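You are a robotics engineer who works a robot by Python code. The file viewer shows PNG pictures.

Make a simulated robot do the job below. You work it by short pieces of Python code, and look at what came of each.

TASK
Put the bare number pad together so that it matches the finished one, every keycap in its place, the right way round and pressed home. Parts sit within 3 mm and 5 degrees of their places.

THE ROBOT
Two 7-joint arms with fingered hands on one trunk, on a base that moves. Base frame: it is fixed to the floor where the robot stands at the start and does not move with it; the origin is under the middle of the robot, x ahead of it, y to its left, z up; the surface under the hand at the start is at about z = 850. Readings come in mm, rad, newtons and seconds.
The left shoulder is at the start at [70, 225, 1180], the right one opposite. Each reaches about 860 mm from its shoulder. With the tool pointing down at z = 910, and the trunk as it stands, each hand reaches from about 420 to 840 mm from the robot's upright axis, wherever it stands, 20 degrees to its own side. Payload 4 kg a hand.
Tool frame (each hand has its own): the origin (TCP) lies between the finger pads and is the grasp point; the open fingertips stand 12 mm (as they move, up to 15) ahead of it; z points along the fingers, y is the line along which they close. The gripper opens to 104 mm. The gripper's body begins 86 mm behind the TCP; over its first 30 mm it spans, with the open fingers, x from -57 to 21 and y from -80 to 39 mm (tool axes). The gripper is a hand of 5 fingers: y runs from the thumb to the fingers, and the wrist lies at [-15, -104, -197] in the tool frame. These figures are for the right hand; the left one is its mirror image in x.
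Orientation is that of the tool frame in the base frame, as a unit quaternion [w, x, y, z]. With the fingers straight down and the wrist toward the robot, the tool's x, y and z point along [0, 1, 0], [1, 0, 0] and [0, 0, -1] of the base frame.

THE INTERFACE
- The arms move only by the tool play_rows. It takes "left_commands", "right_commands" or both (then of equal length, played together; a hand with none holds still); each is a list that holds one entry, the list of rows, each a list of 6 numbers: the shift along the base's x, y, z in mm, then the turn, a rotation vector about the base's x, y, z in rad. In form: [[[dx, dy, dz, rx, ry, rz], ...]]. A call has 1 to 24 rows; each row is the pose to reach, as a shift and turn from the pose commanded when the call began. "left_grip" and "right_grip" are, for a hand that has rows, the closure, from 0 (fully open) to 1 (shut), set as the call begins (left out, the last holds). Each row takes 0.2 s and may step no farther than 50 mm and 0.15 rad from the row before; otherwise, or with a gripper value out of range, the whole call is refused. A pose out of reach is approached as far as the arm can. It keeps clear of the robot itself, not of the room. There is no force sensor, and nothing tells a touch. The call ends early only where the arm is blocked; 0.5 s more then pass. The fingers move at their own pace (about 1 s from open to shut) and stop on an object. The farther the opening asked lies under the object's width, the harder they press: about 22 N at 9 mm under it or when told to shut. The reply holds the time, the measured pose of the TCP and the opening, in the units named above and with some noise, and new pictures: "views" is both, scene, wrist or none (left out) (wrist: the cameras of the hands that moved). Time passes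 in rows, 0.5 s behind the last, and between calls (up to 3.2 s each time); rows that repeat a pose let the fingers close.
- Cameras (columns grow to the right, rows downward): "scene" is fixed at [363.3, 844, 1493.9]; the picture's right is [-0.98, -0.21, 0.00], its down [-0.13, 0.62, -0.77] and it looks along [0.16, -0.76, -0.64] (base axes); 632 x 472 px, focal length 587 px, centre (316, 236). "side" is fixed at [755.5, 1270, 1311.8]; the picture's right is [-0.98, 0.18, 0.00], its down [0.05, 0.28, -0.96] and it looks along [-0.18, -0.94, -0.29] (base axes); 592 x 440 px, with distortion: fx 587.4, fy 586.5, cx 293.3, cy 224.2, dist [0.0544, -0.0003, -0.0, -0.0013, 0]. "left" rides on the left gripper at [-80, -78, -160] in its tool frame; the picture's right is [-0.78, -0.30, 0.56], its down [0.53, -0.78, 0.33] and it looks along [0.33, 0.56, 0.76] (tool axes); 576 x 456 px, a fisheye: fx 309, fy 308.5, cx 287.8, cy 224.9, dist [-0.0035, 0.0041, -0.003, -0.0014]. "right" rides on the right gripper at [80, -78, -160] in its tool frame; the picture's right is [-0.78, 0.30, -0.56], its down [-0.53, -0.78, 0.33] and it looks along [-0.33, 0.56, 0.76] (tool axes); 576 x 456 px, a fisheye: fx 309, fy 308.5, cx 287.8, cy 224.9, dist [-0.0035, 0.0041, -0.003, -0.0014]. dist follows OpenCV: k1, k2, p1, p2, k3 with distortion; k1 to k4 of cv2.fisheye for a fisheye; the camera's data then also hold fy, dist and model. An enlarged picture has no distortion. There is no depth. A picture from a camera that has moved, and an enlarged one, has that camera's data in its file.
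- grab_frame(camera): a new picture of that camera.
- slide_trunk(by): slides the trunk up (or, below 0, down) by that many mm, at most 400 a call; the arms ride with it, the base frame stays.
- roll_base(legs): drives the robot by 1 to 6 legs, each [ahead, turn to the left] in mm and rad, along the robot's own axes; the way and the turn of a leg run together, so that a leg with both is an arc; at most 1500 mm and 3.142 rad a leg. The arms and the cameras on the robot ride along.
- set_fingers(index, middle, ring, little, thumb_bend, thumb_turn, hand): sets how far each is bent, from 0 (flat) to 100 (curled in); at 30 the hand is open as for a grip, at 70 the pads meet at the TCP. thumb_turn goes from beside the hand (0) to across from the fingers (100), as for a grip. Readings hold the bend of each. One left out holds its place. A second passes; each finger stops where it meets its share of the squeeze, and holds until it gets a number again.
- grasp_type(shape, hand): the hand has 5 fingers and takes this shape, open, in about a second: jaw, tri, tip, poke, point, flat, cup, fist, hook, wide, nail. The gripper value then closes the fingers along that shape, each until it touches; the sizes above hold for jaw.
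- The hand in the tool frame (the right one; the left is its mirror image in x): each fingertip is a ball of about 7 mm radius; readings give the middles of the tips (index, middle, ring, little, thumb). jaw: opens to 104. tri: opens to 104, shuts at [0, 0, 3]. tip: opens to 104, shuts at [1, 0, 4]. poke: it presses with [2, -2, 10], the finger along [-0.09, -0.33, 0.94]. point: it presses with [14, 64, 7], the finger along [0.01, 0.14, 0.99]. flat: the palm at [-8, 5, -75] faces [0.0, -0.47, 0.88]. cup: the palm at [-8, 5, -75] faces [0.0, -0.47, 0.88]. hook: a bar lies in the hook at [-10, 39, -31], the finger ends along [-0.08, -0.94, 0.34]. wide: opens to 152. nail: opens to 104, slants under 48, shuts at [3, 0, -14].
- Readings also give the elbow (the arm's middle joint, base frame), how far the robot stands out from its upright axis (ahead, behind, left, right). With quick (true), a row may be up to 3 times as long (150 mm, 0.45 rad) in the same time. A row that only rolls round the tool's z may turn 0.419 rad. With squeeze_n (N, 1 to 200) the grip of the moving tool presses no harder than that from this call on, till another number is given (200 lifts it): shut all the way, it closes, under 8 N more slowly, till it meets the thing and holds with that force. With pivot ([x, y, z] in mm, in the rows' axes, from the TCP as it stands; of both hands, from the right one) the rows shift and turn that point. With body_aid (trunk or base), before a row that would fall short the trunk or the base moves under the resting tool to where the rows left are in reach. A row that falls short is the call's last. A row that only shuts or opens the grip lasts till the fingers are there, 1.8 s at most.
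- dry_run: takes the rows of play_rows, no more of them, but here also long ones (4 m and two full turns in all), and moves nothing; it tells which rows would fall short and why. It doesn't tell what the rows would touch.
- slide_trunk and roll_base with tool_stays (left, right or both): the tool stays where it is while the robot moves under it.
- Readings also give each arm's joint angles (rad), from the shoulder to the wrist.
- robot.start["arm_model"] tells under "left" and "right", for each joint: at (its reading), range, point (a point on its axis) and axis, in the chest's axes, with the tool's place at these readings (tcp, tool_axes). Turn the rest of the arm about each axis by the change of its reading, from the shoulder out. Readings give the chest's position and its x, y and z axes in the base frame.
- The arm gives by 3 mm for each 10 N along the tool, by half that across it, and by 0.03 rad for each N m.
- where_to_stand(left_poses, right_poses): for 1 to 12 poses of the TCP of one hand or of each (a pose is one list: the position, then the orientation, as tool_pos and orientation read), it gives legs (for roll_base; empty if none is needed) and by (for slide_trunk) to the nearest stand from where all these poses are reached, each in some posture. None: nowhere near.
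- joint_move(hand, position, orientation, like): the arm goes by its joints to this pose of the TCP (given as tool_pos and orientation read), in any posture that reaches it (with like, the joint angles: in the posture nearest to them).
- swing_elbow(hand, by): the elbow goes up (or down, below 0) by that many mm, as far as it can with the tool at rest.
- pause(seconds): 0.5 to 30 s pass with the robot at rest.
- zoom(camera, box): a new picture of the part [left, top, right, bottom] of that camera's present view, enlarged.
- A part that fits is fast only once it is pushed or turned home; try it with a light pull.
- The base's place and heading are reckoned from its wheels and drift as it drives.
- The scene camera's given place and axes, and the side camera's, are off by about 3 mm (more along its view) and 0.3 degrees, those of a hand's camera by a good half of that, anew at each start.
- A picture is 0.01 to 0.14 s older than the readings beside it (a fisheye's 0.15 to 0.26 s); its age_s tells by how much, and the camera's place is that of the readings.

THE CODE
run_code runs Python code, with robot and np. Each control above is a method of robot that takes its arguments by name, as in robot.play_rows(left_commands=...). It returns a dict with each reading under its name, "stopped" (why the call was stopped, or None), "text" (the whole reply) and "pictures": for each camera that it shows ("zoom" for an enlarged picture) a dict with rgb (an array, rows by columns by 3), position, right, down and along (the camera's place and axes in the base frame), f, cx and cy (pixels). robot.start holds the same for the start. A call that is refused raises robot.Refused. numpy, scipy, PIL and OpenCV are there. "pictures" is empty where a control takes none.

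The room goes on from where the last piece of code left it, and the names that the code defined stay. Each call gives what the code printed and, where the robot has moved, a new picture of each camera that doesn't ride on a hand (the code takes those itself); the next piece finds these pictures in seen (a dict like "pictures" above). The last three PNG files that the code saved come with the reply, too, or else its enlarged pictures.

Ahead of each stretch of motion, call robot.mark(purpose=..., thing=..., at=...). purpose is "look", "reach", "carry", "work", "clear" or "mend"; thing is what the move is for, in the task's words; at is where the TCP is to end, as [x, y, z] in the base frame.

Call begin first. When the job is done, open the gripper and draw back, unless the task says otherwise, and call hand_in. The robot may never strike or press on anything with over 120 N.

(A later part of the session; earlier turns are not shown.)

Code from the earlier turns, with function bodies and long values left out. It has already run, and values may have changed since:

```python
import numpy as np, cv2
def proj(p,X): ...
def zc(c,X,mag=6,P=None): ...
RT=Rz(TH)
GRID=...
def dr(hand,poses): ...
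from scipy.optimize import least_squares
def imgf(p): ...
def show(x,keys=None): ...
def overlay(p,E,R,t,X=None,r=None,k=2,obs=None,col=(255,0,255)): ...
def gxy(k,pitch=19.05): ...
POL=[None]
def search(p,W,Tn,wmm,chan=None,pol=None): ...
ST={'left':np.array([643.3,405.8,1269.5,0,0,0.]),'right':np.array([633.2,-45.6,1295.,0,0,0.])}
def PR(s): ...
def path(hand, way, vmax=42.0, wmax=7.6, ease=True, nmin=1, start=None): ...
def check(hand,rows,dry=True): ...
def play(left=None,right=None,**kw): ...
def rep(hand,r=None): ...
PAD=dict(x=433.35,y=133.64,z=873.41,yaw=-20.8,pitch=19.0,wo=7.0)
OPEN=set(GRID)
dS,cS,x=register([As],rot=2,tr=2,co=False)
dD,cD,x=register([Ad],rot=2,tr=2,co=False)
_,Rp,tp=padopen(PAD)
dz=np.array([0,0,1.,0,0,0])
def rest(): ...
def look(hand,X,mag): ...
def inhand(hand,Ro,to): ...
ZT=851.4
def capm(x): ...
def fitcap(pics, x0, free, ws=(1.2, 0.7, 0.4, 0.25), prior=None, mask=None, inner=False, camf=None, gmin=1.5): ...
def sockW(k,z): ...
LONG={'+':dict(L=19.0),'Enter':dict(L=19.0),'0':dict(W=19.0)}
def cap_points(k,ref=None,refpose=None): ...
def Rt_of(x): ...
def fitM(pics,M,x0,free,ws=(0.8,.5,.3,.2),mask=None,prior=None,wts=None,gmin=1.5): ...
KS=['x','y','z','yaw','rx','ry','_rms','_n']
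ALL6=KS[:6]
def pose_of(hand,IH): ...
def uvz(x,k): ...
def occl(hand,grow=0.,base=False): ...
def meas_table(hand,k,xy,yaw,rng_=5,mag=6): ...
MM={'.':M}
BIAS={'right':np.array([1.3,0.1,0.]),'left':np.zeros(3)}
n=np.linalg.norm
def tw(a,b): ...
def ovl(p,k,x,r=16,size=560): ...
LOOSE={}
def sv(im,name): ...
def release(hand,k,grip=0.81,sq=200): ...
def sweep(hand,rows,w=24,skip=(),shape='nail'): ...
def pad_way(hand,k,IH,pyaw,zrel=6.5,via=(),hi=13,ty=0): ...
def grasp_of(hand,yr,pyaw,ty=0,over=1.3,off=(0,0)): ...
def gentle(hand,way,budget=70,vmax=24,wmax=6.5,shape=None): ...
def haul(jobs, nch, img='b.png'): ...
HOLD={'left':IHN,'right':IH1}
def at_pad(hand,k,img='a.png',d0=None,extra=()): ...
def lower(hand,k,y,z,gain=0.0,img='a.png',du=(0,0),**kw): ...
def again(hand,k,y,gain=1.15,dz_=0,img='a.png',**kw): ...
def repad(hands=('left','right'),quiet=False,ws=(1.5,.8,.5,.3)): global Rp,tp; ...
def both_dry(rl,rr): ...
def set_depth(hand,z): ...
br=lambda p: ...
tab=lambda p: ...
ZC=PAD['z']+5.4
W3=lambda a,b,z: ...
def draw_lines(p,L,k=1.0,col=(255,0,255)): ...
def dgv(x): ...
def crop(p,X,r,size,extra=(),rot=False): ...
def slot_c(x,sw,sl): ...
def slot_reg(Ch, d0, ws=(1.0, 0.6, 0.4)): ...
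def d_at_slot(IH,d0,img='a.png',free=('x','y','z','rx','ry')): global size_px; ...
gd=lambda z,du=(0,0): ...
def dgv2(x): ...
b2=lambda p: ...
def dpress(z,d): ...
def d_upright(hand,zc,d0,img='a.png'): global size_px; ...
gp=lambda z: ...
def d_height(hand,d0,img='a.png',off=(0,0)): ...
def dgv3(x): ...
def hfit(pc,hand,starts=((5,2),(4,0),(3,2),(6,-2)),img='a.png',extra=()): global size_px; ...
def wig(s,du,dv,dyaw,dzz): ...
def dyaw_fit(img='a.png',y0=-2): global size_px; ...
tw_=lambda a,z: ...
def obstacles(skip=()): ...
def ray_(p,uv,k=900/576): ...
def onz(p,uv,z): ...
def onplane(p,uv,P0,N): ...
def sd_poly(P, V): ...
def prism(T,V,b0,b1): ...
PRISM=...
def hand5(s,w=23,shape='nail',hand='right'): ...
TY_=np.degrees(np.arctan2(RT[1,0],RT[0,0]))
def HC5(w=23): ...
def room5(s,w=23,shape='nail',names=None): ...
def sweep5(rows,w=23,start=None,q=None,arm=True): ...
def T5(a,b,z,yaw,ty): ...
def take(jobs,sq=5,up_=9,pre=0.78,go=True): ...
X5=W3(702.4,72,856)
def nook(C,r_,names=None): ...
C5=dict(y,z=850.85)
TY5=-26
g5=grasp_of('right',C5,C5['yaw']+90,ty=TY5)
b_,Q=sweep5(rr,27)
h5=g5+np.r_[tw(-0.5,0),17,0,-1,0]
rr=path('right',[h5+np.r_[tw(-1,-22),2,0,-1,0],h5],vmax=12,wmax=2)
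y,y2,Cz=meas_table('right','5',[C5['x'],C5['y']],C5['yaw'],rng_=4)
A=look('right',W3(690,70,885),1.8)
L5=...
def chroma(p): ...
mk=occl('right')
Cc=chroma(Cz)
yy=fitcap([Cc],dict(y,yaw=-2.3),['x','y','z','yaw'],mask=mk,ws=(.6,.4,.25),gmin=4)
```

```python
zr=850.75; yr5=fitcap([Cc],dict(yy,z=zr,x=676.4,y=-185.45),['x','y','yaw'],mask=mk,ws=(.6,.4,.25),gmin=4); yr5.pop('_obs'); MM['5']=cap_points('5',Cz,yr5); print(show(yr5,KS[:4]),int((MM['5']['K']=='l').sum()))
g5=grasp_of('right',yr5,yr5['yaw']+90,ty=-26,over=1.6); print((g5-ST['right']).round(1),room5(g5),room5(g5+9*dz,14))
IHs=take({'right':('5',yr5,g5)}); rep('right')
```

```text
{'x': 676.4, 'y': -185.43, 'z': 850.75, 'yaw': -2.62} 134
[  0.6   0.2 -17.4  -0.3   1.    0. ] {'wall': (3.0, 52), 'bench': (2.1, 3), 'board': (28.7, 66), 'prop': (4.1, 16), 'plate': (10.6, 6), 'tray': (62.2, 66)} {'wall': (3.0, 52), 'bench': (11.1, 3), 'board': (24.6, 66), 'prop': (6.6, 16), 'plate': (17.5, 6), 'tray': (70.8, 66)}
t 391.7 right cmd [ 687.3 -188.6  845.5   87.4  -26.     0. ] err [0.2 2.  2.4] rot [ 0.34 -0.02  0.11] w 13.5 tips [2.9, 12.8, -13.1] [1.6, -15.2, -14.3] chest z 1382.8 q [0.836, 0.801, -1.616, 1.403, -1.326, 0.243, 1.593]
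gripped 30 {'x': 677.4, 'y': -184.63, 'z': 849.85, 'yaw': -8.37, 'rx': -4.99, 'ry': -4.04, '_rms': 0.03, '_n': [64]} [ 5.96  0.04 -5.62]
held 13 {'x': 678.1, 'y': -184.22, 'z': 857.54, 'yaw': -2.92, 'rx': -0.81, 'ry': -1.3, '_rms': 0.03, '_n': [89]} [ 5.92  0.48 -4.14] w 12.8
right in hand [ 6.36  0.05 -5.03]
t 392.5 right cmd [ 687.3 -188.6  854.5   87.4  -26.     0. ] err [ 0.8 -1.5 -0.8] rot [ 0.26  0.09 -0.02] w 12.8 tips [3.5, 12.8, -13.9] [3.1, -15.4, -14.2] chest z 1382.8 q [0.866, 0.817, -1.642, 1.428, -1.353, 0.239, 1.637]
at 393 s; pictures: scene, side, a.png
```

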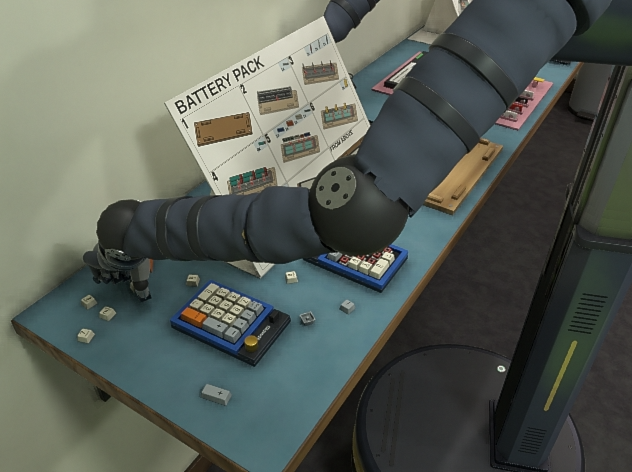

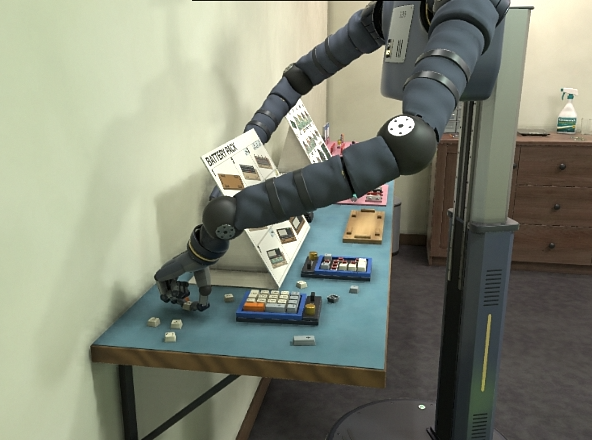

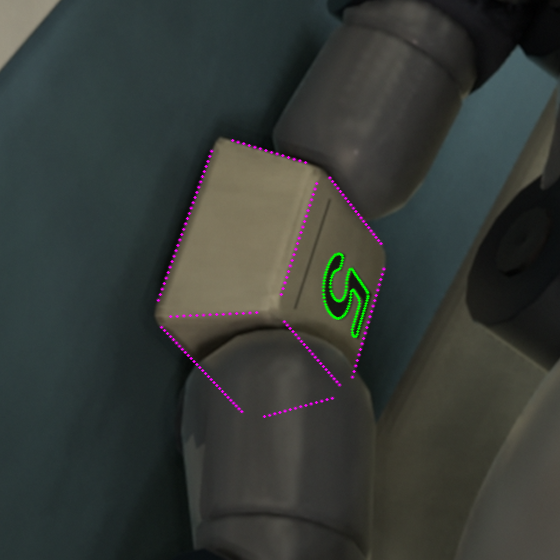

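```python
y_=pose_of('right',IHs['right']); Cz=look('right',[y_['x'],y_['y'],y_['z']+6],6)
yy=fitcap([chroma(Cz)],dict(yr5,**dict(y_,rx=0,ry=0,yaw=-2.6)),['x','y','yaw'],mask=occl('right'),ws=(1,.6,.4,.25),gmin=2); print(show(yy,['x','y','z','yaw','_rms','_n']))
HOLD['right']=inhand('right',*Rt_of(yy)); print(HOLD['right'][1].round(2))
s=ST['right']; a0,b0=tab(s)
wayA=[T5(a0-1.5,b0-6,s[2]+5,s[3],-26.3),T5(a0-6,b0-50,866,s[3]-1.5,-27),T5(668,-52,884,83,-27),T5(575,-98,888,78,-26),T5(455,-86,888,74,-26)]
rA,nA=gentle('right',wayA,budget=42)
w6=pad_way('left','6',HOLD['left'],-20.5,via=[[640,250,890,-35]],zrel=7); r6,n6=gentle('left',w6,budget=72)
print(sweep5(rA,14)[0]); print(check('left',r6),sweep('left',r6,w=14,skip=('6',)))
```

```text
{'x': 677.5, 'y': -184.53, 'z': 858.14, 'yaw': -2.3, '_rms': 0.09, '_n': [64]}
[ 6.18  0.15 -4.95]
gentle: rows 38 in 2 calls; bias [16. 28. 39.]
gentle: rows 54 in 3 calls; bias [  0. -14.  66.]
{'wall': (3.3, 0, 52), 'bench': (12.2, 0, 3), 'board': (24.2, 0, 65), 'prop': (5.7, 1, 16), 'plate': (18.2, 0, 6), 'tray': (15.7, 13, 1), 'arm board': (30, 0), 'arm wall': (19, 0)}
rows 54 sign -0 wall 59 wrist 329..577 | every row is in reach [(np.float64(3.8), 'sign', 27), (4.0, 'seated .', 53), (4.2, 'seated 0', 53), (5.9, 'pad keys', 53)]
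at 393 s; pictures: scene, side, 1552_zoom.png
```

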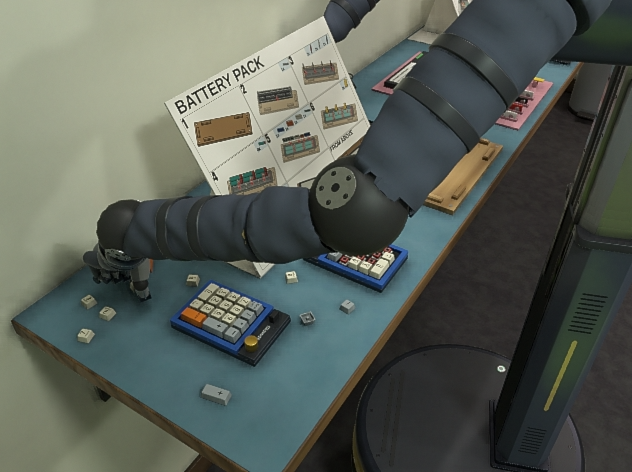

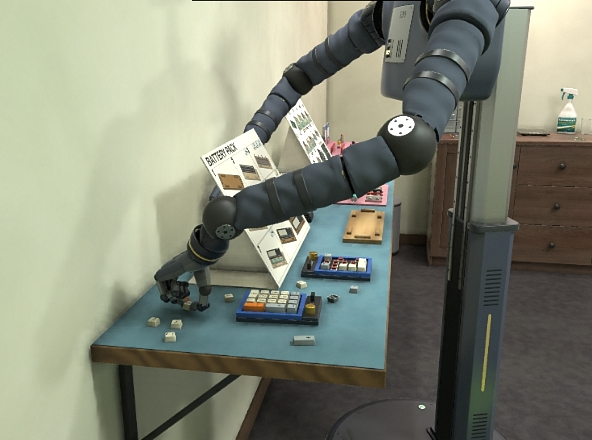

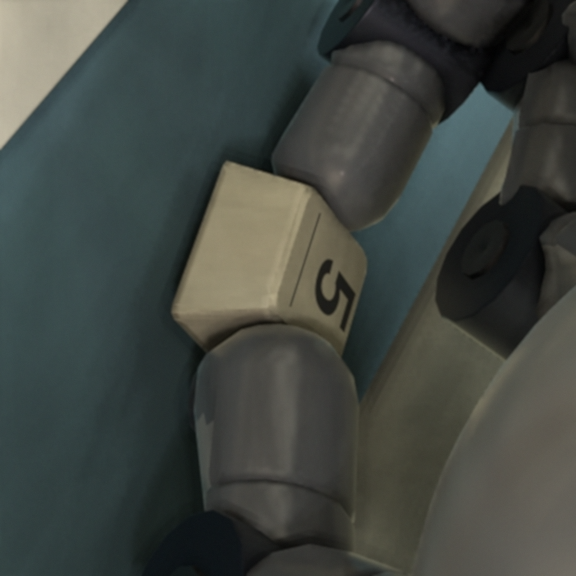

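```python
w6=pad_way('left','6',HOLD['left'],-20.5,via=[[650,268,886,-37],[540,238,890,-29]],zrel=8); r6,n6=gentle('left',w6,budget=72)
rA,nA=gentle('right',wayA,budget=42,shape=(n6,len(r6)//n6))
print(check('left',r6),sweep('left',r6,w=14,skip=('6',))); print(sweep5(rA,14)[0]); print(both_dry(r6,rA))
```

```text
gentle: rows 57 in 3 calls; bias [  7. -20.  68.]
gentle: rows 57 in 3 calls; bias [11. 19. 26.]
rows 57 sign 26 wall 59 wrist 328..577 | every row is in reach [(5.0, 'seated .', 56), (5.2, 'seated 0', 56), (6.9, 'pad keys', 56), (9.2, 'seated 4', 52)]
{'wall': (3.2, 0, 52), 'bench': (11.8, 0, 3), 'board': (24.2, 1, 65), 'prop': (5.7, 2, 16), 'plate': (18.0, 0, 6), 'tray': (15.7, 21, 1), 'arm board': (30, 0), 'arm wall': (18, 0)}
every row is in reach
at 393 s; pictures: scene, side
```

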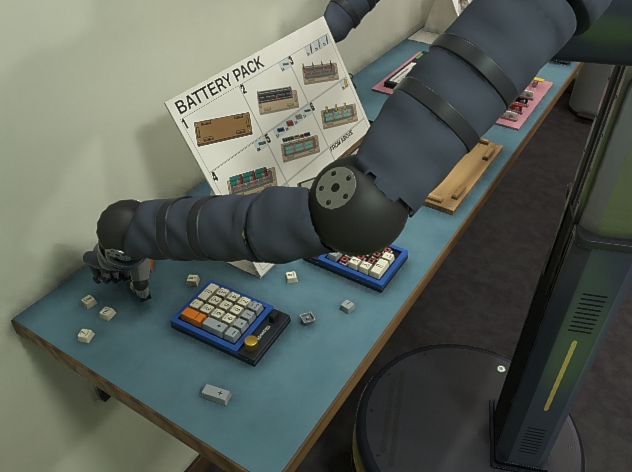

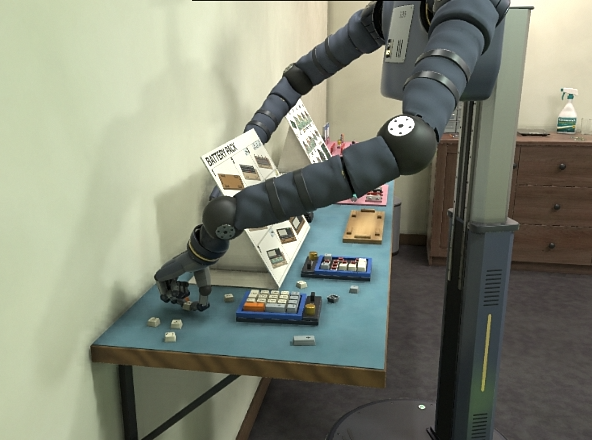

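```python
robot.mark(purpose='carry',thing='keycap 6 and keycap 5',at=[float(v) for v in r6[-1][:3]])
haul({'left':('6',HOLD['left'],r6),'right':('5',HOLD['right'],rA)},n6); rep('left'); rep('right')
repad(); set_depth('left',-5.3); yb=at_pad('left','6',d0=np.r_[BIAS['left'],0,0,0])
```

```text
held 40 {'x': 631.42, 'y': 267.99, 'z': 893.76, 'yaw': -34.8, 'rx': -0.01, 'ry': 0.29, '_rms': 0.01, '_n': [339]} [-1.74 -0.65 -4.77] w 13.5
held 24 {'x': 608.46, 'y': -280.6, 'z': 882.47, 'yaw': -3.14, 'rx': -5.5, 'ry': 0.42, '_rms': 0.01, '_n': [71]} [ 6.53  0.44 -1.88] w 11.3
held 39 {'x': 518.73, 'y': 226.05, 'z': 897.87, 'yaw': -26.24, 'rx': -1.25, 'ry': -1.13, '_rms': 0.03, '_n': [360]} [-2.94 -1.79 -6.39] w 13.5
held 24 {'x': 505.12, 'y': -294.13, 'z': 887.89, 'yaw': -8.77, 'rx': -5.54, 'ry': 3.05, '_rms': 0.07, '_n': [69]} [ 6.22  1.12 -0.88] w 11.2
held 40 {'x': 432.67, 'y': 124.69, 'z': 881.31, 'yaw': -20.22, 'rx': -1.25, 'ry': -1.24, '_rms': 0.03, '_n': [356]} [-3.08 -1.92 -6.55] w 13.5
held 5 {'x': 377.35, 'y': -243.31, 'z': 893.92, 'yaw': -21.32, 'rx': 0.93, 'ry': -4.36, '_rms': 0.03, '_n': [86]} [ 9.3  -5.09 -9.01] w 10.7
t 405.8 left cmd [434.6 124.2 872.8 -21.6   0.   -0. ] err [-1.  -0.8  1.3] rot [-0.19 -0.13  0.23] w 13.5 tips [-3.3, 12.7, -14.2] [-2.8, -15.2, -14.4] chest z 1381.4 q [-0.412, 0.635, -0.7, 2.183, -0.22, -0.906, 0.656]
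t 405.8 right cmd [ 392.7 -245.4  888.    74.   -26.     0. ] err [ 0.7 -0.1 -1. ] rot [ 0.07  0.19 -0.04] w 10.7 tips [3.3, 11.8, -14.3] [3.5, -15.2, -15.2] chest z 1381.4 q [0.651, 1.316, -2.105, 2.187, -1.009, -0.579, 1.093]
pad moved [-0.02 -0.04 -0.04] {'s': 186, 'f': 646, 'l': 528} 0.064
reg [-1.82  0.06 -0.27 -0.82 -3.72 -1.64] {'s': 205, 'f': 429, 'l': 269} 0.095
hand   40 40 {'yaw': -20.87, 'rx': -0.39, 'ry': -0.89, '_rms': 0.04, '_n': [243]} [-1.16  0.57  6.39]
stereo [(17, -1.0, 0.3), (16, -1.1, 0.3)] [-0.73  0.29  7.28]
in hand [-2.76 -1.55 -6.13]
at 406 s; pictures: scene, side, b.png, a.png
```

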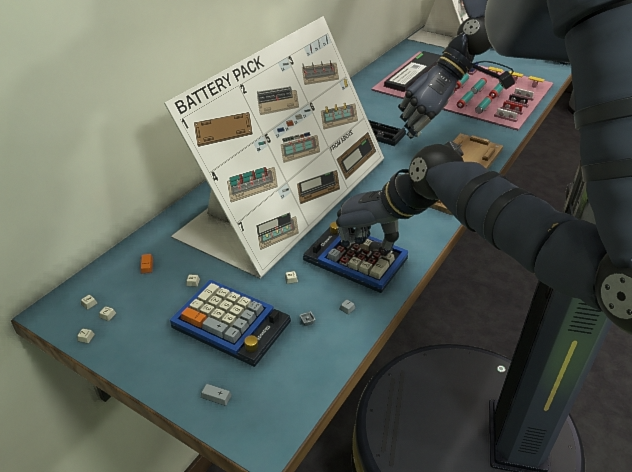

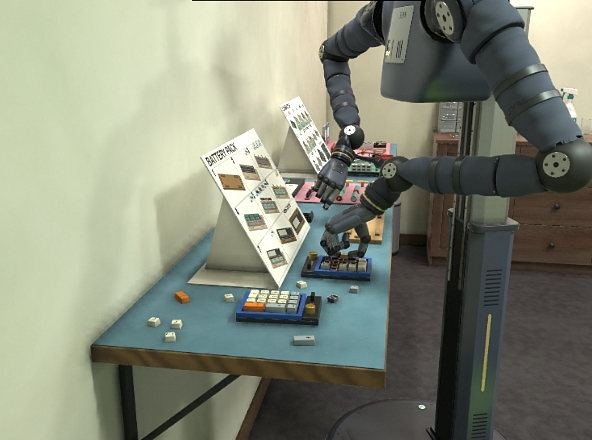

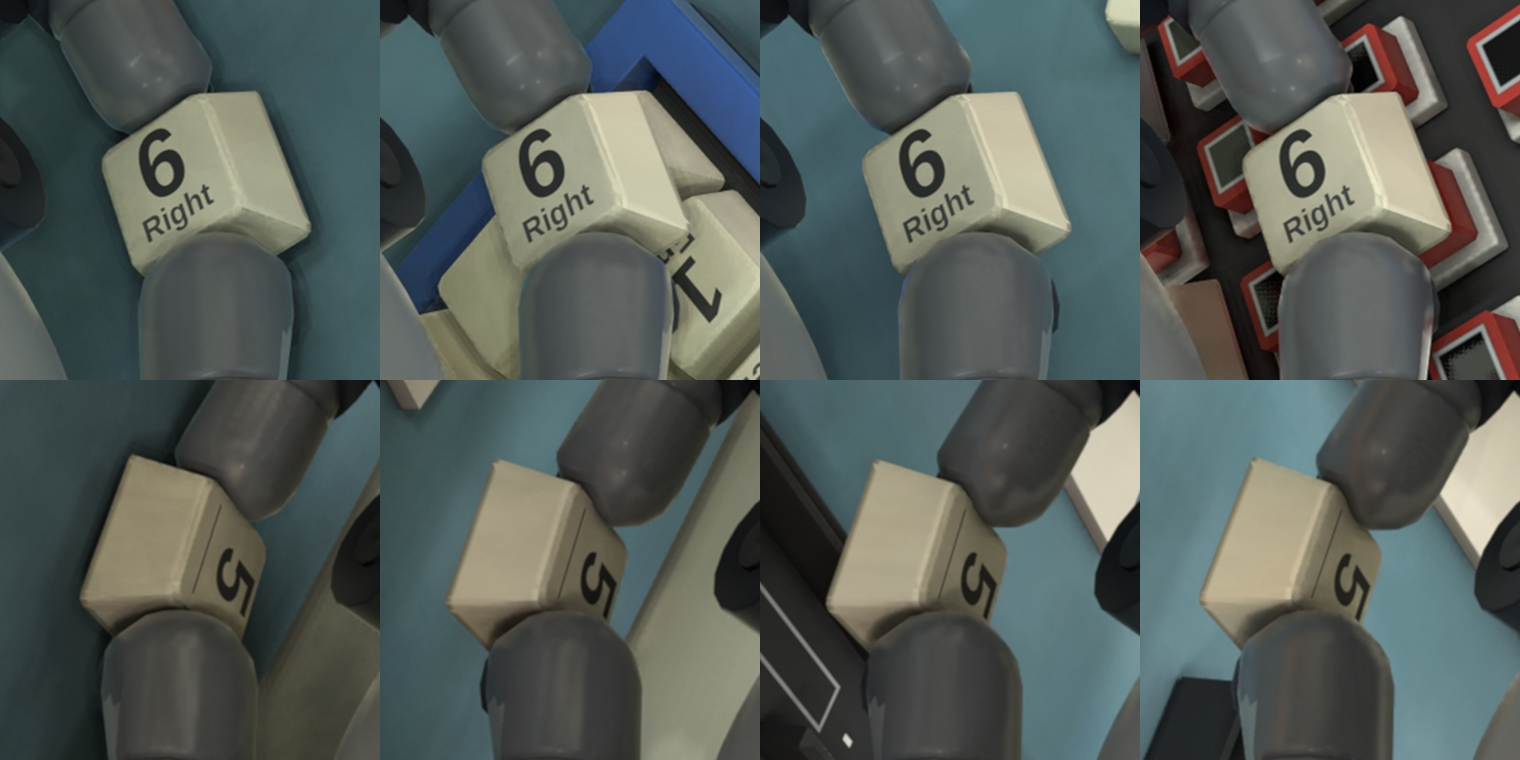

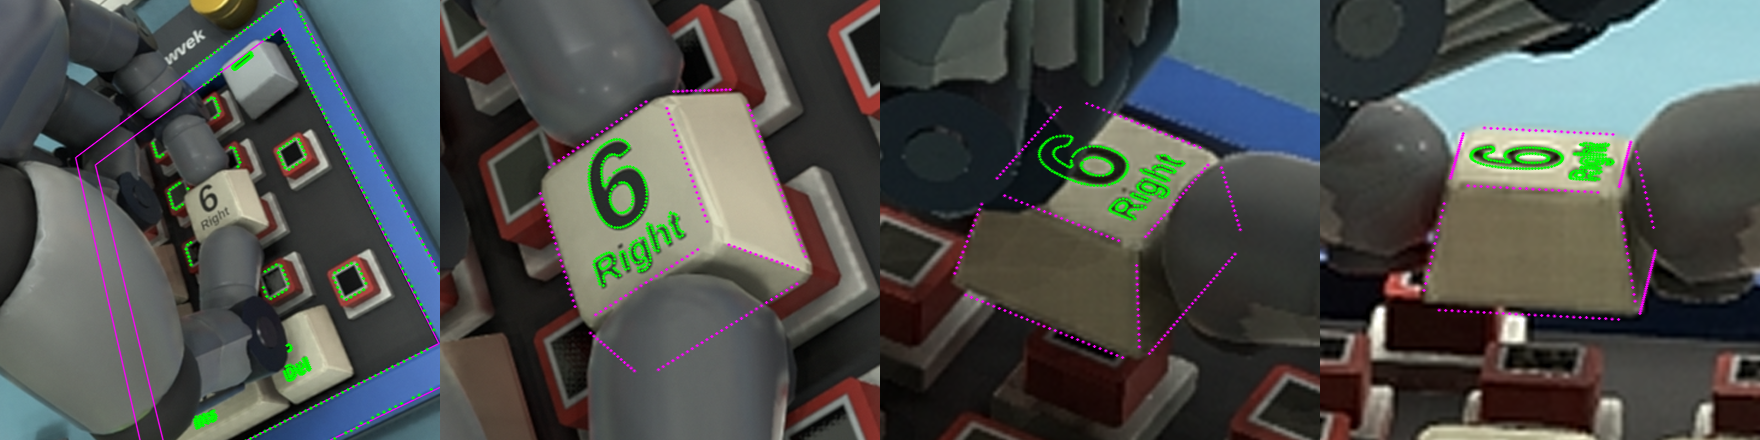

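```python
robot.mark(purpose='carry',thing='keycap 6',at=[float(v) for v in (ST['left']-3.5*dz)[:3]])
yb=lower('left','6',yb,3.8)
```

```text
move [-0.55 -0.54 -3.48  0.63  0.    0.  ]
t 406.9 left cmd [434.  123.6 869.3 -21.    0.   -0. ] err [-0.8 -0.4  0.8] rot [-0.19 -0.13  0.02] w 13.5 tips [-3.3, 12.7, -14.2] [-2.8, -15.1, -15.9] chest z 1381.4 q [-0.417, 0.623, -0.7, 2.171, -0.234, -0.902, 0.661]
reg [-1.97 -0.92  0.14  1.03 -1.87 -3.17] {'s': 175, 'f': 424, 'l': 217} 0.086
hand   32 40 {'yaw': -23.64, 'rx': -1.48, 'ry': -1.27, '_rms': 0.04, '_n': [237]} [ 0.76 -0.08  4.14]
stereo [(16, 0.1, 0.2), (15, 0.0, 0.2)] [0.73 0.05 4.17]
in hand [-2.58 -1.64 -6.09]
at 407 s; pictures: scene, side, a.png
```

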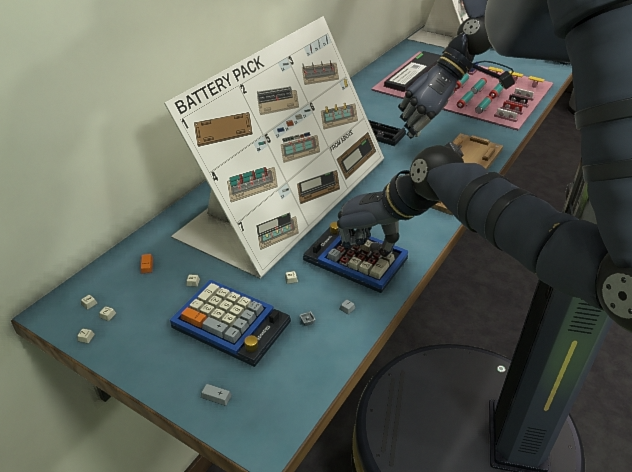

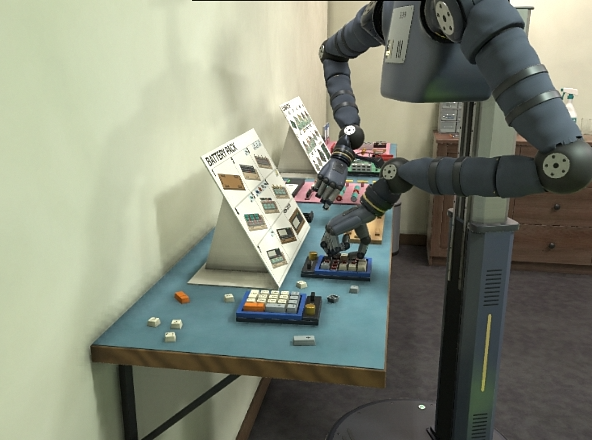

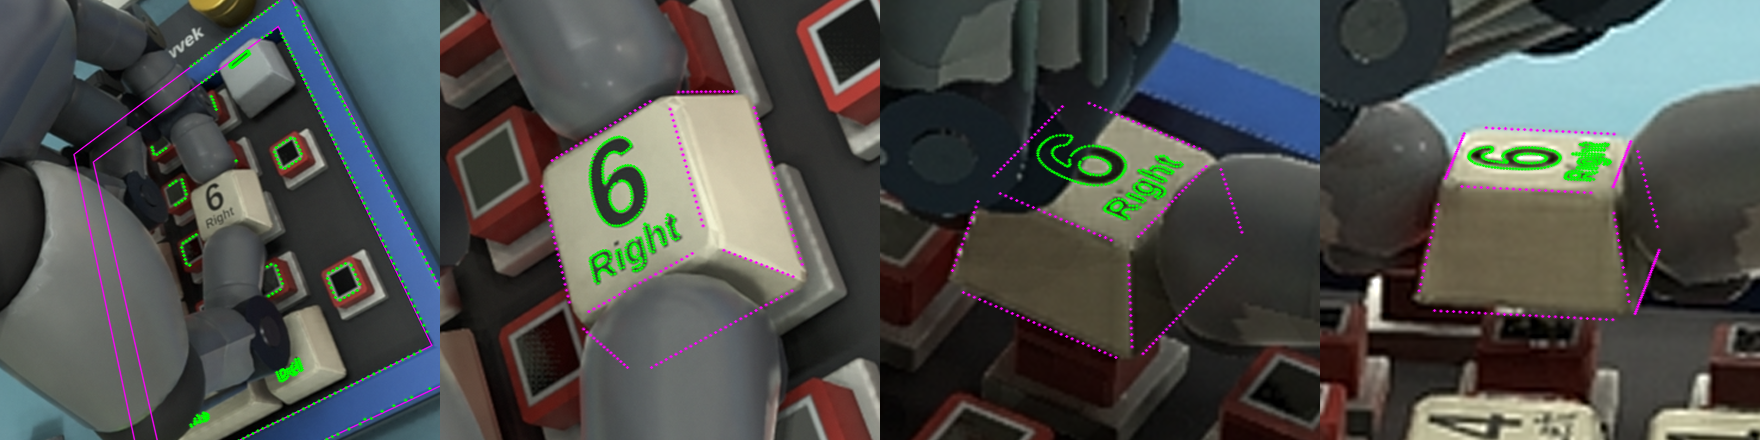

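```python
X=sockW('3',ZC+3)-Rp@[0,6,0]
sv(np.hstack([crop(cD(zc('side',X,6)),X,32,650),crop(cS(zc('scene',X,6)),X,32,650),crop(look('left',X,5),X,32,650)]),'a.png')
```

```text
at 407 s; pictures: a.png
```

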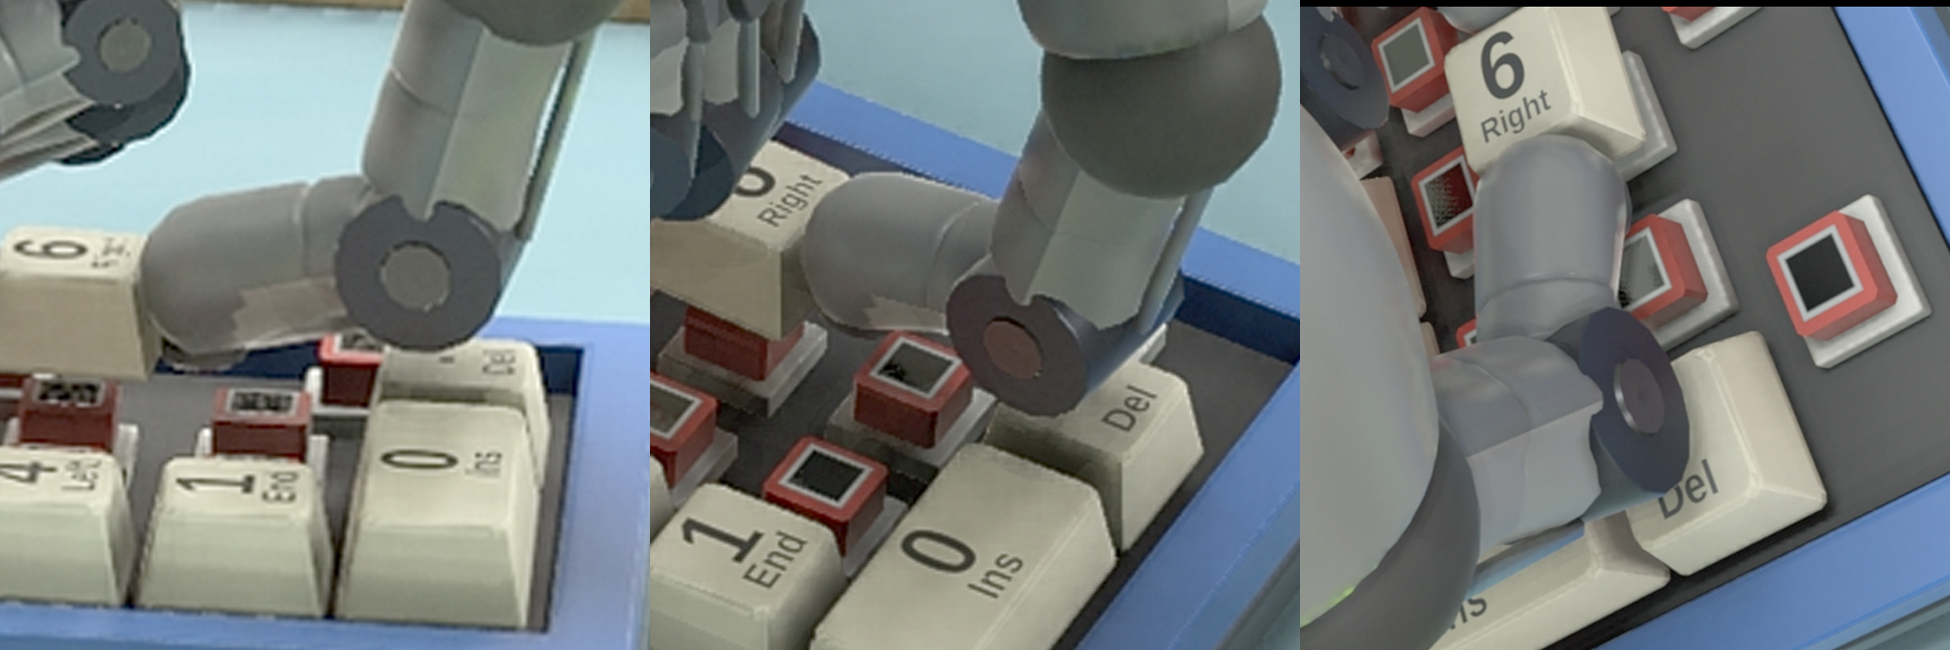

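```python
yb=lower('left','6',yb,1.5)
```

```text
move [ 0.03  0.95 -2.67  3.4   0.    0.  ]
t 408.3 left cmd [434.  124.6 866.6 -17.5   0.   -0. ] err [-0.4 -1.   1.1] rot [-0.02 -0.16 -0.02] w 13.5 tips [-3.3, 12.7, -14.2] [-2.8, -15.1, -15.9] chest z 1381.4 q [-0.443, 0.586, -0.679, 2.164, -0.281, -0.916, 0.698]
reg [-2.17 -0.39  0.43  1.39  0.01 -3.54] {'s': 179, 'f': 423, 'l': 132} 0.084
hand   40 37 {'yaw': -21.09, 'rx': -2.1, 'ry': -0.9, '_rms': 0.04, '_n': [221]} [-0.62 -0.65  1.72]
stereo [(10, 0.1, 0.1), (16, 0.2, 0.1)] [-0.7  -0.53  1.59]
in hand [-2.36 -1.62 -5.94]
at 408 s; pictures: scene, side, a.png
```

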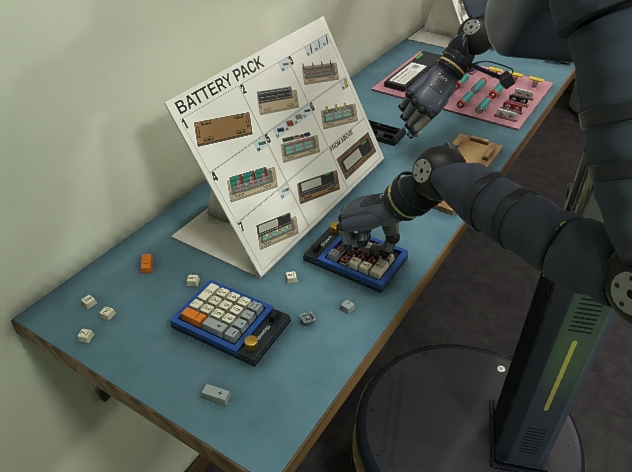

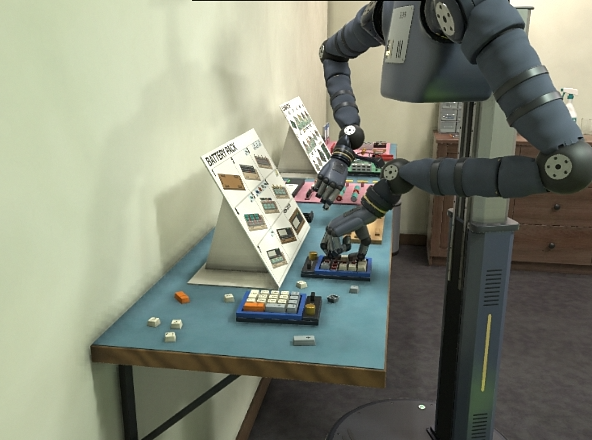

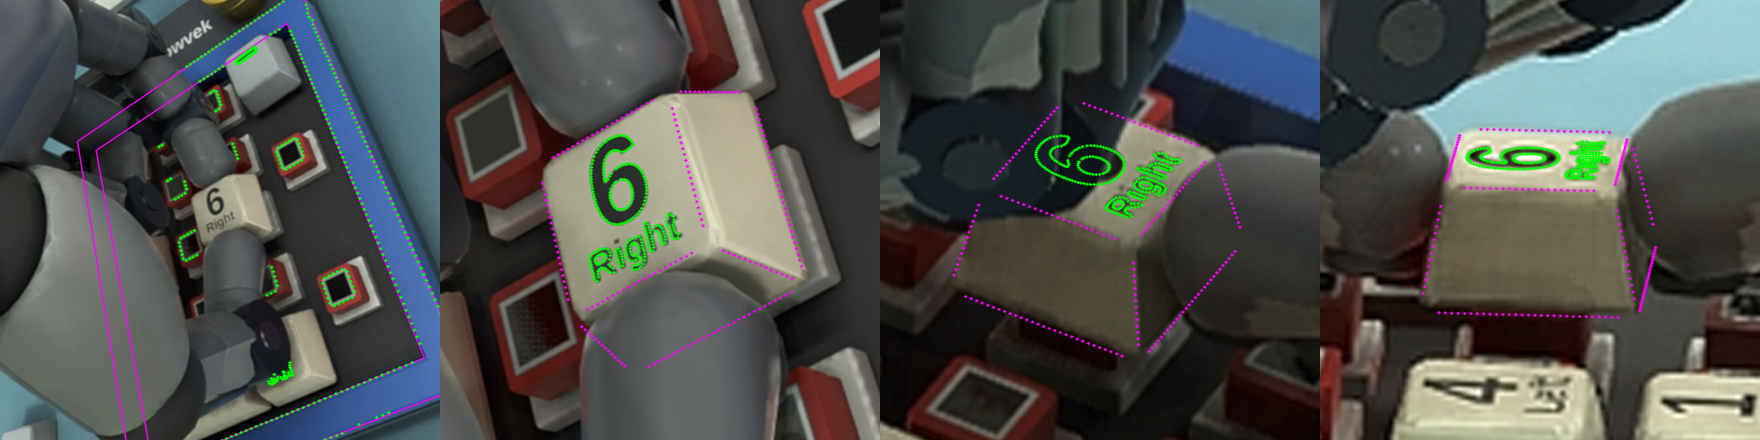

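```python
yb=again('left','6',yb,gain=0.65); e=uvz(yb,'6')
if n(e[:2])<0.62:
    x,ps=release('left','6',grip=0.82,sq=5)
```

```text
t 409.0 left cmd [434.2 124.  866.6 -17.5   0.   -0. ] err [-0.7 -0.3  1.1] rot [-0.02 -0.16 -0.02] w 13.5 tips [-3.3, 12.7, -14.2] [-2.8, -15.1, -15.9] chest z 1381.4 q [-0.443, 0.588, -0.679, 2.164, -0.281, -0.916, 0.698]
reg [-2.26  0.21  0.41  1.32 -0.25 -3.6 ] {'s': 173, 'f': 420, 'l': 138} 0.085
hand   39 36 {'yaw': -21.2, 'rx': -2.17, 'ry': -1.02, '_rms': 0.04, '_n': [214]} [-0.77 -0.53  1.55]
stereo [(10, -0.1, -0.0), (16, 0.0, 0.1)] [-0.77 -0.49  1.57]
in hand [-2.37 -1.63 -5.94]
at 409 s; pictures: scene, side, a.png
```

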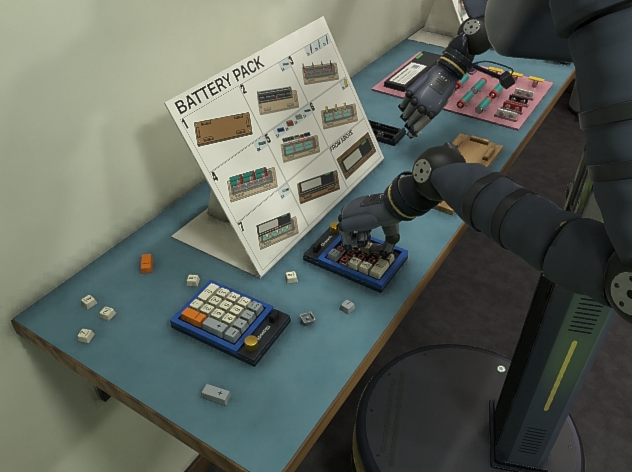

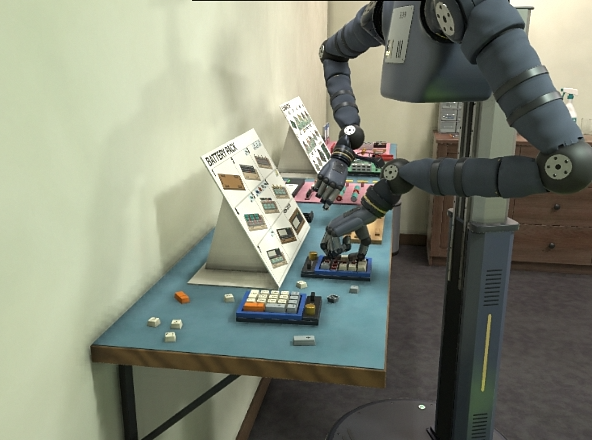

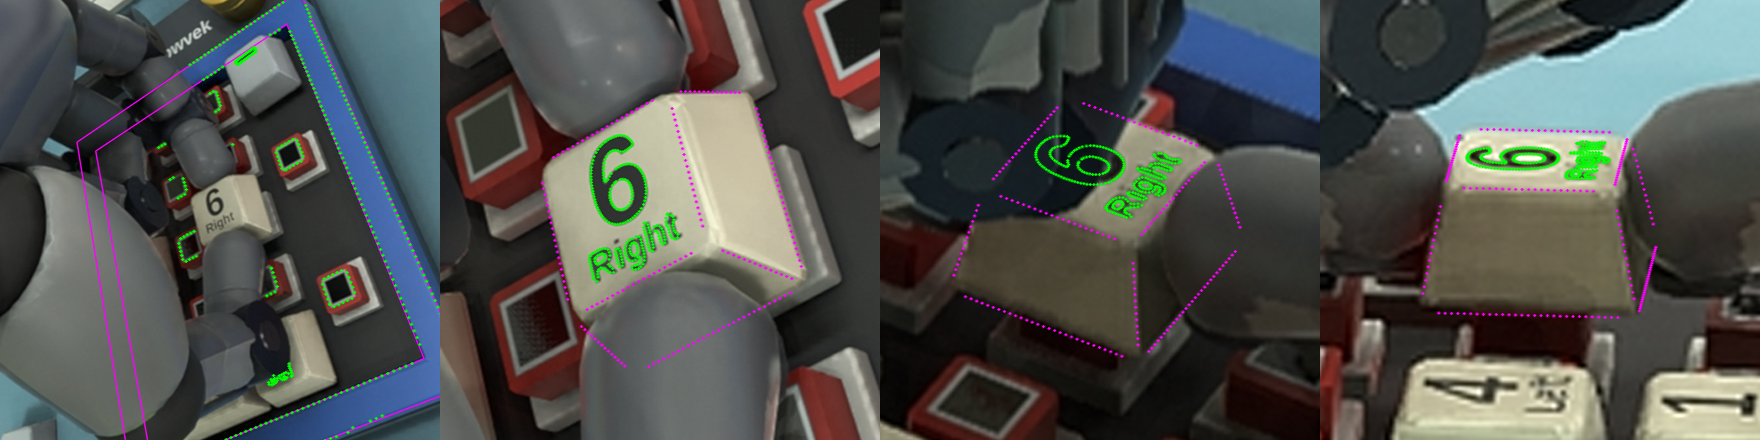

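```python
yb=again('left','6',yb,gain=0.95); e=uvz(yb,'6')
if n(e[:2])<0.62:
    x,ps=release('left','6',grip=0.82,sq=5)
```

```text
t 409.9 left cmd [434.4 123.2 866.6 -17.5   0.   -0. ] err [-1.5 -1.6  1.2] rot [-0.02 -0.16 -0.02] w 13.4 tips [-3.3, 12.7, -14.2] [-2.7, -14.5, -15.1] chest z 1381.4 q [-0.442, 0.585, -0.681, 2.162, -0.283, -0.918, 0.698]
reg [-2.23  0.03  0.3   1.84 -0.88 -3.46] {'s': 170, 'f': 421, 'l': 154} 0.088
hand   35 36 {'yaw': -19.84, 'rx': -1.87, 'ry': -1.01, '_rms': 0.04, '_n': [210]} [0.3  0.01 1.45]
stereo [(12, -0.2, -0.1), (16, -0.1, -0.0)] [ 0.38 -0.06  1.53]
in hand [-2.62 -1.7  -6.04]
t 411.5 left cmd [434.4 123.2 866.6 -17.5   0.   -0. ] err [-1.5 -1.6  1.3] rot [-0.02 -0.16 -0.02] w 19.2 tips [-3.5, 15.9, -13.8] [-3.5, -18.4, -15.3] chest z 1381.4 q [-0.442, 0.585, -0.681, 2.162, -0.281, -0.918, 0.696]
reg [-2.24  0.03  0.5   0.3   2.11 -4.29] {'s': 183, 'f': 423, 'l': 70} 0.075
legend [32. 15. 17.] [-0.5   0.25 -5.2 ]
at 412 s; pictures: scene, side, a.png
```

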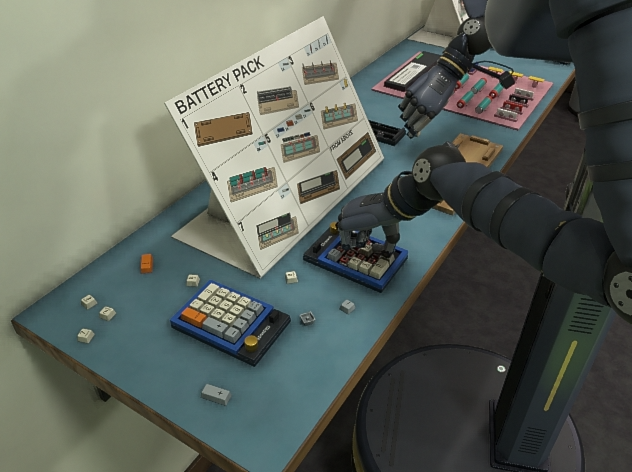

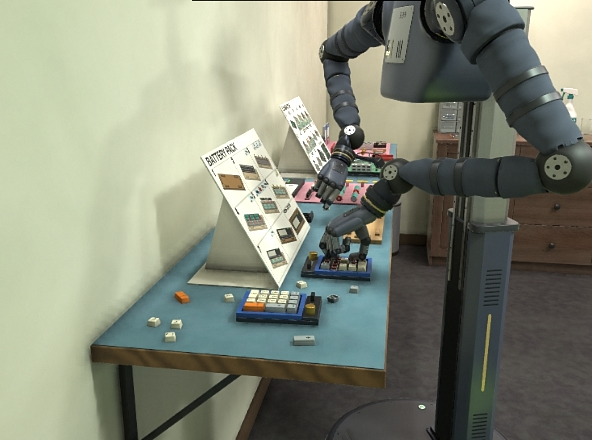

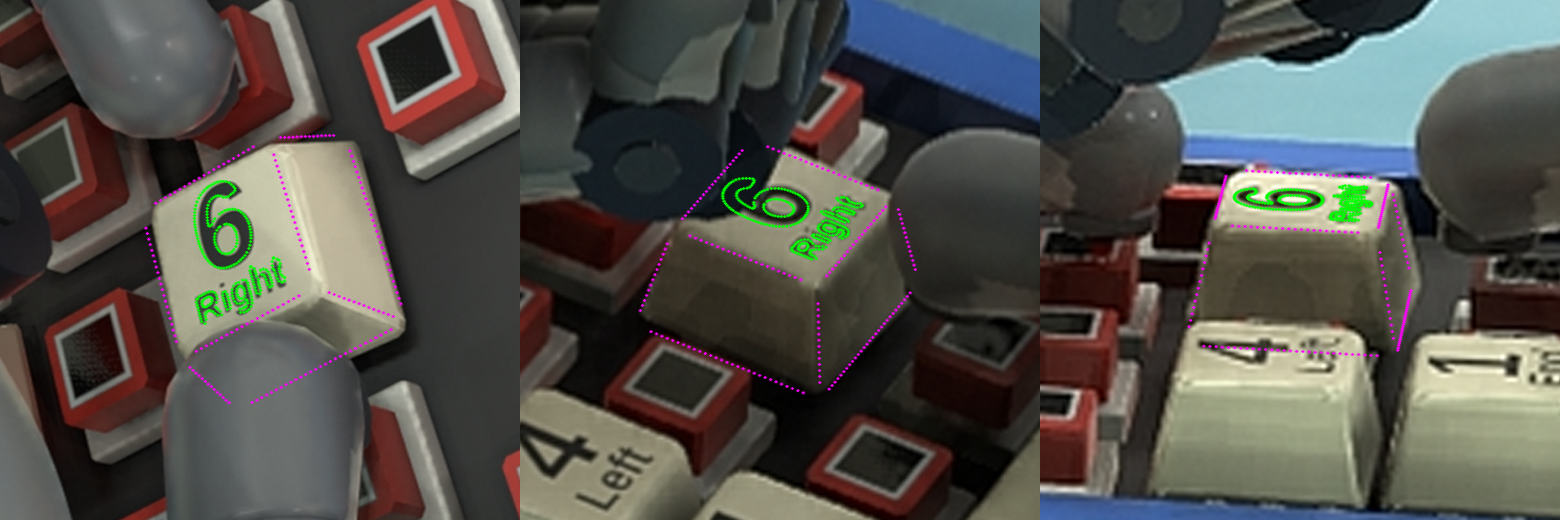

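```python
y_pre=fitM(ps,MM['6'],x,ALL6,mask=occl('left'),ws=(.6,.4,.25)); print(show(y_pre,KS[3:]),uvz(y_pre,'6'))
```

```text
{'yaw': -24.56, 'rx': -1.02, 'ry': -1.34, '_rms': 0.07, '_n': [231, 47, 107]} [-0.18 -0.04 -5.35]
at 412 s; pictures: none, as the robot has not moved
```

```python
def fitL(pics,M,x0,free,ws=(0.7,.5,.3),mask=None,prior=None,gmin=1.5,wts=None):
    # like fitM, but the legend counts in the scene picture too, and outline points hidden by neighbours are left out
    x={k:v for k,v in x0.items() if not k.startswith('_')}; x.setdefault('rx',0); x.setdefault('ry',0); leg=M['K']=='l'
    for w in ws:
        R,t=Rt_of(x); W=M['P']@R.T+t; Tn=M['T']@R.T; obs=[]
        for ip,p in enumerate(pics):
            imgf(p); v=p['position']-W; v/=n(v,axis=1)[:,None]; f1=(v*(M['N1']@R.T)).sum(1); f2=(v*(M['N2']@R.T)).sum(1)
            vis=((f1>0)!=(f2>0))|(leg&(f1>0.45))
            if mask: vis&=mask(p,W,M['K'],x)
            I=[];UV=[];NN=[];WT=[]
            for sel,ch,pol,ww in ((vis&~leg,None,None,w),(vis&leg,(.5,.5,0),1,min(w,.5))):
                idx=np.where(sel)[0]
                if not len(idx): continue
                POL[0]=pol; uv,nn,g,ppm=search(p,W[idx],Tn[idx],ww,ch); POL[0]=None; k=g>gmin
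                I.append(idx[k]); UV.append(uv[k]); NN.append(nn[k]); WT.append(np.minimum(g[k]/8,1)**.5/np.maximum(ppm[k],1)*(0.6 if pol else 1))
            obs.append((np.concatenate(I),np.vstack(UV),np.vstack(NN),np.concatenate(WT)) if I else (np.zeros(0,int),None,None,None))
        def res(v):
            xx=dict(x); xx.update(zip(free,v)); R,t=Rt_of(xx); r=[np.zeros(len(free))]
            for p,(idx,uv,nn,wt) in zip(pics,obs):
                if len(idx): r.append(((proj(p,M['P'][idx]@R.T+t)-uv)*nn).sum(1)*wt)
            r=np.concatenate(r); c=max(0.06,w/3); r=np.sign(r)*c*np.sqrt(np.log1p((r/c)**2))
            return np.r_[r,[(xx[k]-m)/s_*0.2 for k,(m,s_) in (prior or {}).items()]]
        sol=least_squares(res,[x[k] for k in free],method='lm',max_nfev=200); x.update(zip(free,sol.x))
    x['_rms']=float(np.median(np.abs(sol.fun))*1.48); x['_n']=[len(o[0]) for o in obs]; return x
def pad_mask(k,hands=('left','right')):
    mks=[occl(h_,grow=1,base=True) for h_ in hands]; others=[j for j in GRID if j not in OPEN and j!=k]
    def m(p,W,K,x):
        ok=np.ones(len(W),bool)
        for f in mks: ok&=f(p,W,K,x)
        d=p['position']-W; d/=n(d,axis=1)[:,None]
        for tt in np.arange(0.8,26,1.2):
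            Q=(W+d*tt-tp)@Rp
            ok&=~((Q[:,2]<-3.4)&((abs(Q[:,0])>38.3)|(abs(Q[:,1])>47.8)))
            for j in others:
                u,v=gxy(j,PAD['pitch']); hw=8.9-2.1*np.clip((Q[:,2]+5)/10.3,0,1)+.3
                ok&=~((abs(Q[:,0]-u)<hw+LONG.get(j,{}).get('W',0)/2)&(abs(Q[:,1]-v)<hw+LONG.get(j,{}).get('L',0)/2)&(Q[:,2]<5.6))
        return ok
    return m
def cap_state(k,ps=None,free=('x','y','z','yaw'),hands=('left','right'),starts=(-3,0,3),z0=-5.0):
    X=sockW(k,PAD['z']+z0); ps=ps or [cS(zc('scene',X+[0,0,6],6)),cD(zc('side',X+[0,0,6],6))]; best=None; m=pad_mask(k,hands); out=[]
    for a in starts:
        y=fitL(ps,MM[k],dict(x=X[0],y=X[1],z=X[2],yaw=PAD['yaw']+a),list(free),mask=m,prior={'x':(X[0],.4),'y':(X[1],.4),'rx':(0,1.5),'ry':(0,1.5)}); out.append(round(y['yaw']-PAD['yaw'],1))
        if best is None or sum(y['_n'])/(y['_rms']+.05)>sum(best['_n'])/(best['_rms']+.05): best=y
    print(k,'turn',round(best['yaw']-PAD['yaw'],1),out,'uvz',uvz(best,k),'tilt',round(best['rx'],1),round(best['ry'],1),best['_n'],round(best['_rms'],3)); return best,ps
ims=[]
for k in ('.','0','1','4','Num','-','6'):
    b_,p_=cap_state(k); ims.append(ovl(p_[0],k,b_,20 if k not in LONG else 26,270))
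sv(np.hstack(ims),'a.png')
```

```text
. turn -0.1 [np.float64(-0.1), np.float64(-0.1), np.float64(-0.1)] uvz [-0.   -0.03 -4.57] tilt 0 0 [29, 49] 0.026
0 turn 0.7 [np.float64(0.7), np.float64(0.7), np.float64(0.7)] uvz [-0.42 -0.05 -4.45] tilt 0 0 [396, 159] 0.066
1 turn 0.3 [np.float64(0.3), np.float64(0.3), np.float64(0.3)] uvz [-0.4  -0.06 -4.4 ] tilt 0 0 [352, 107] 0.079
4 turn -1.0 [np.float64(-1.0), np.float64(-1.0), np.float64(-1.0)] uvz [-0.31  0.01 -4.64] tilt 0 0 [358, 99] 0.071
Num turn -2.8 [np.float64(-2.8), np.float64(-2.8), np.float64(-2.8)] uvz [-0.53  0.02 -4.68] tilt 0 0 [457, 98] 0.063
- turn -2.2 [np.float64(-1.2), np.float64(-2.2), np.float64(3.0)] uvz [-0.01  0.11 -4.69] tilt 0 0 [0, 29] 0.085
6 turn -4.7 [np.float64(-4.7), np.float64(-4.3), np.float64(1.6)] uvz [-0.06  0.06 -5.35] tilt 0 0 [80, 76] 0.083
at 412 s; pictures: a.png
```

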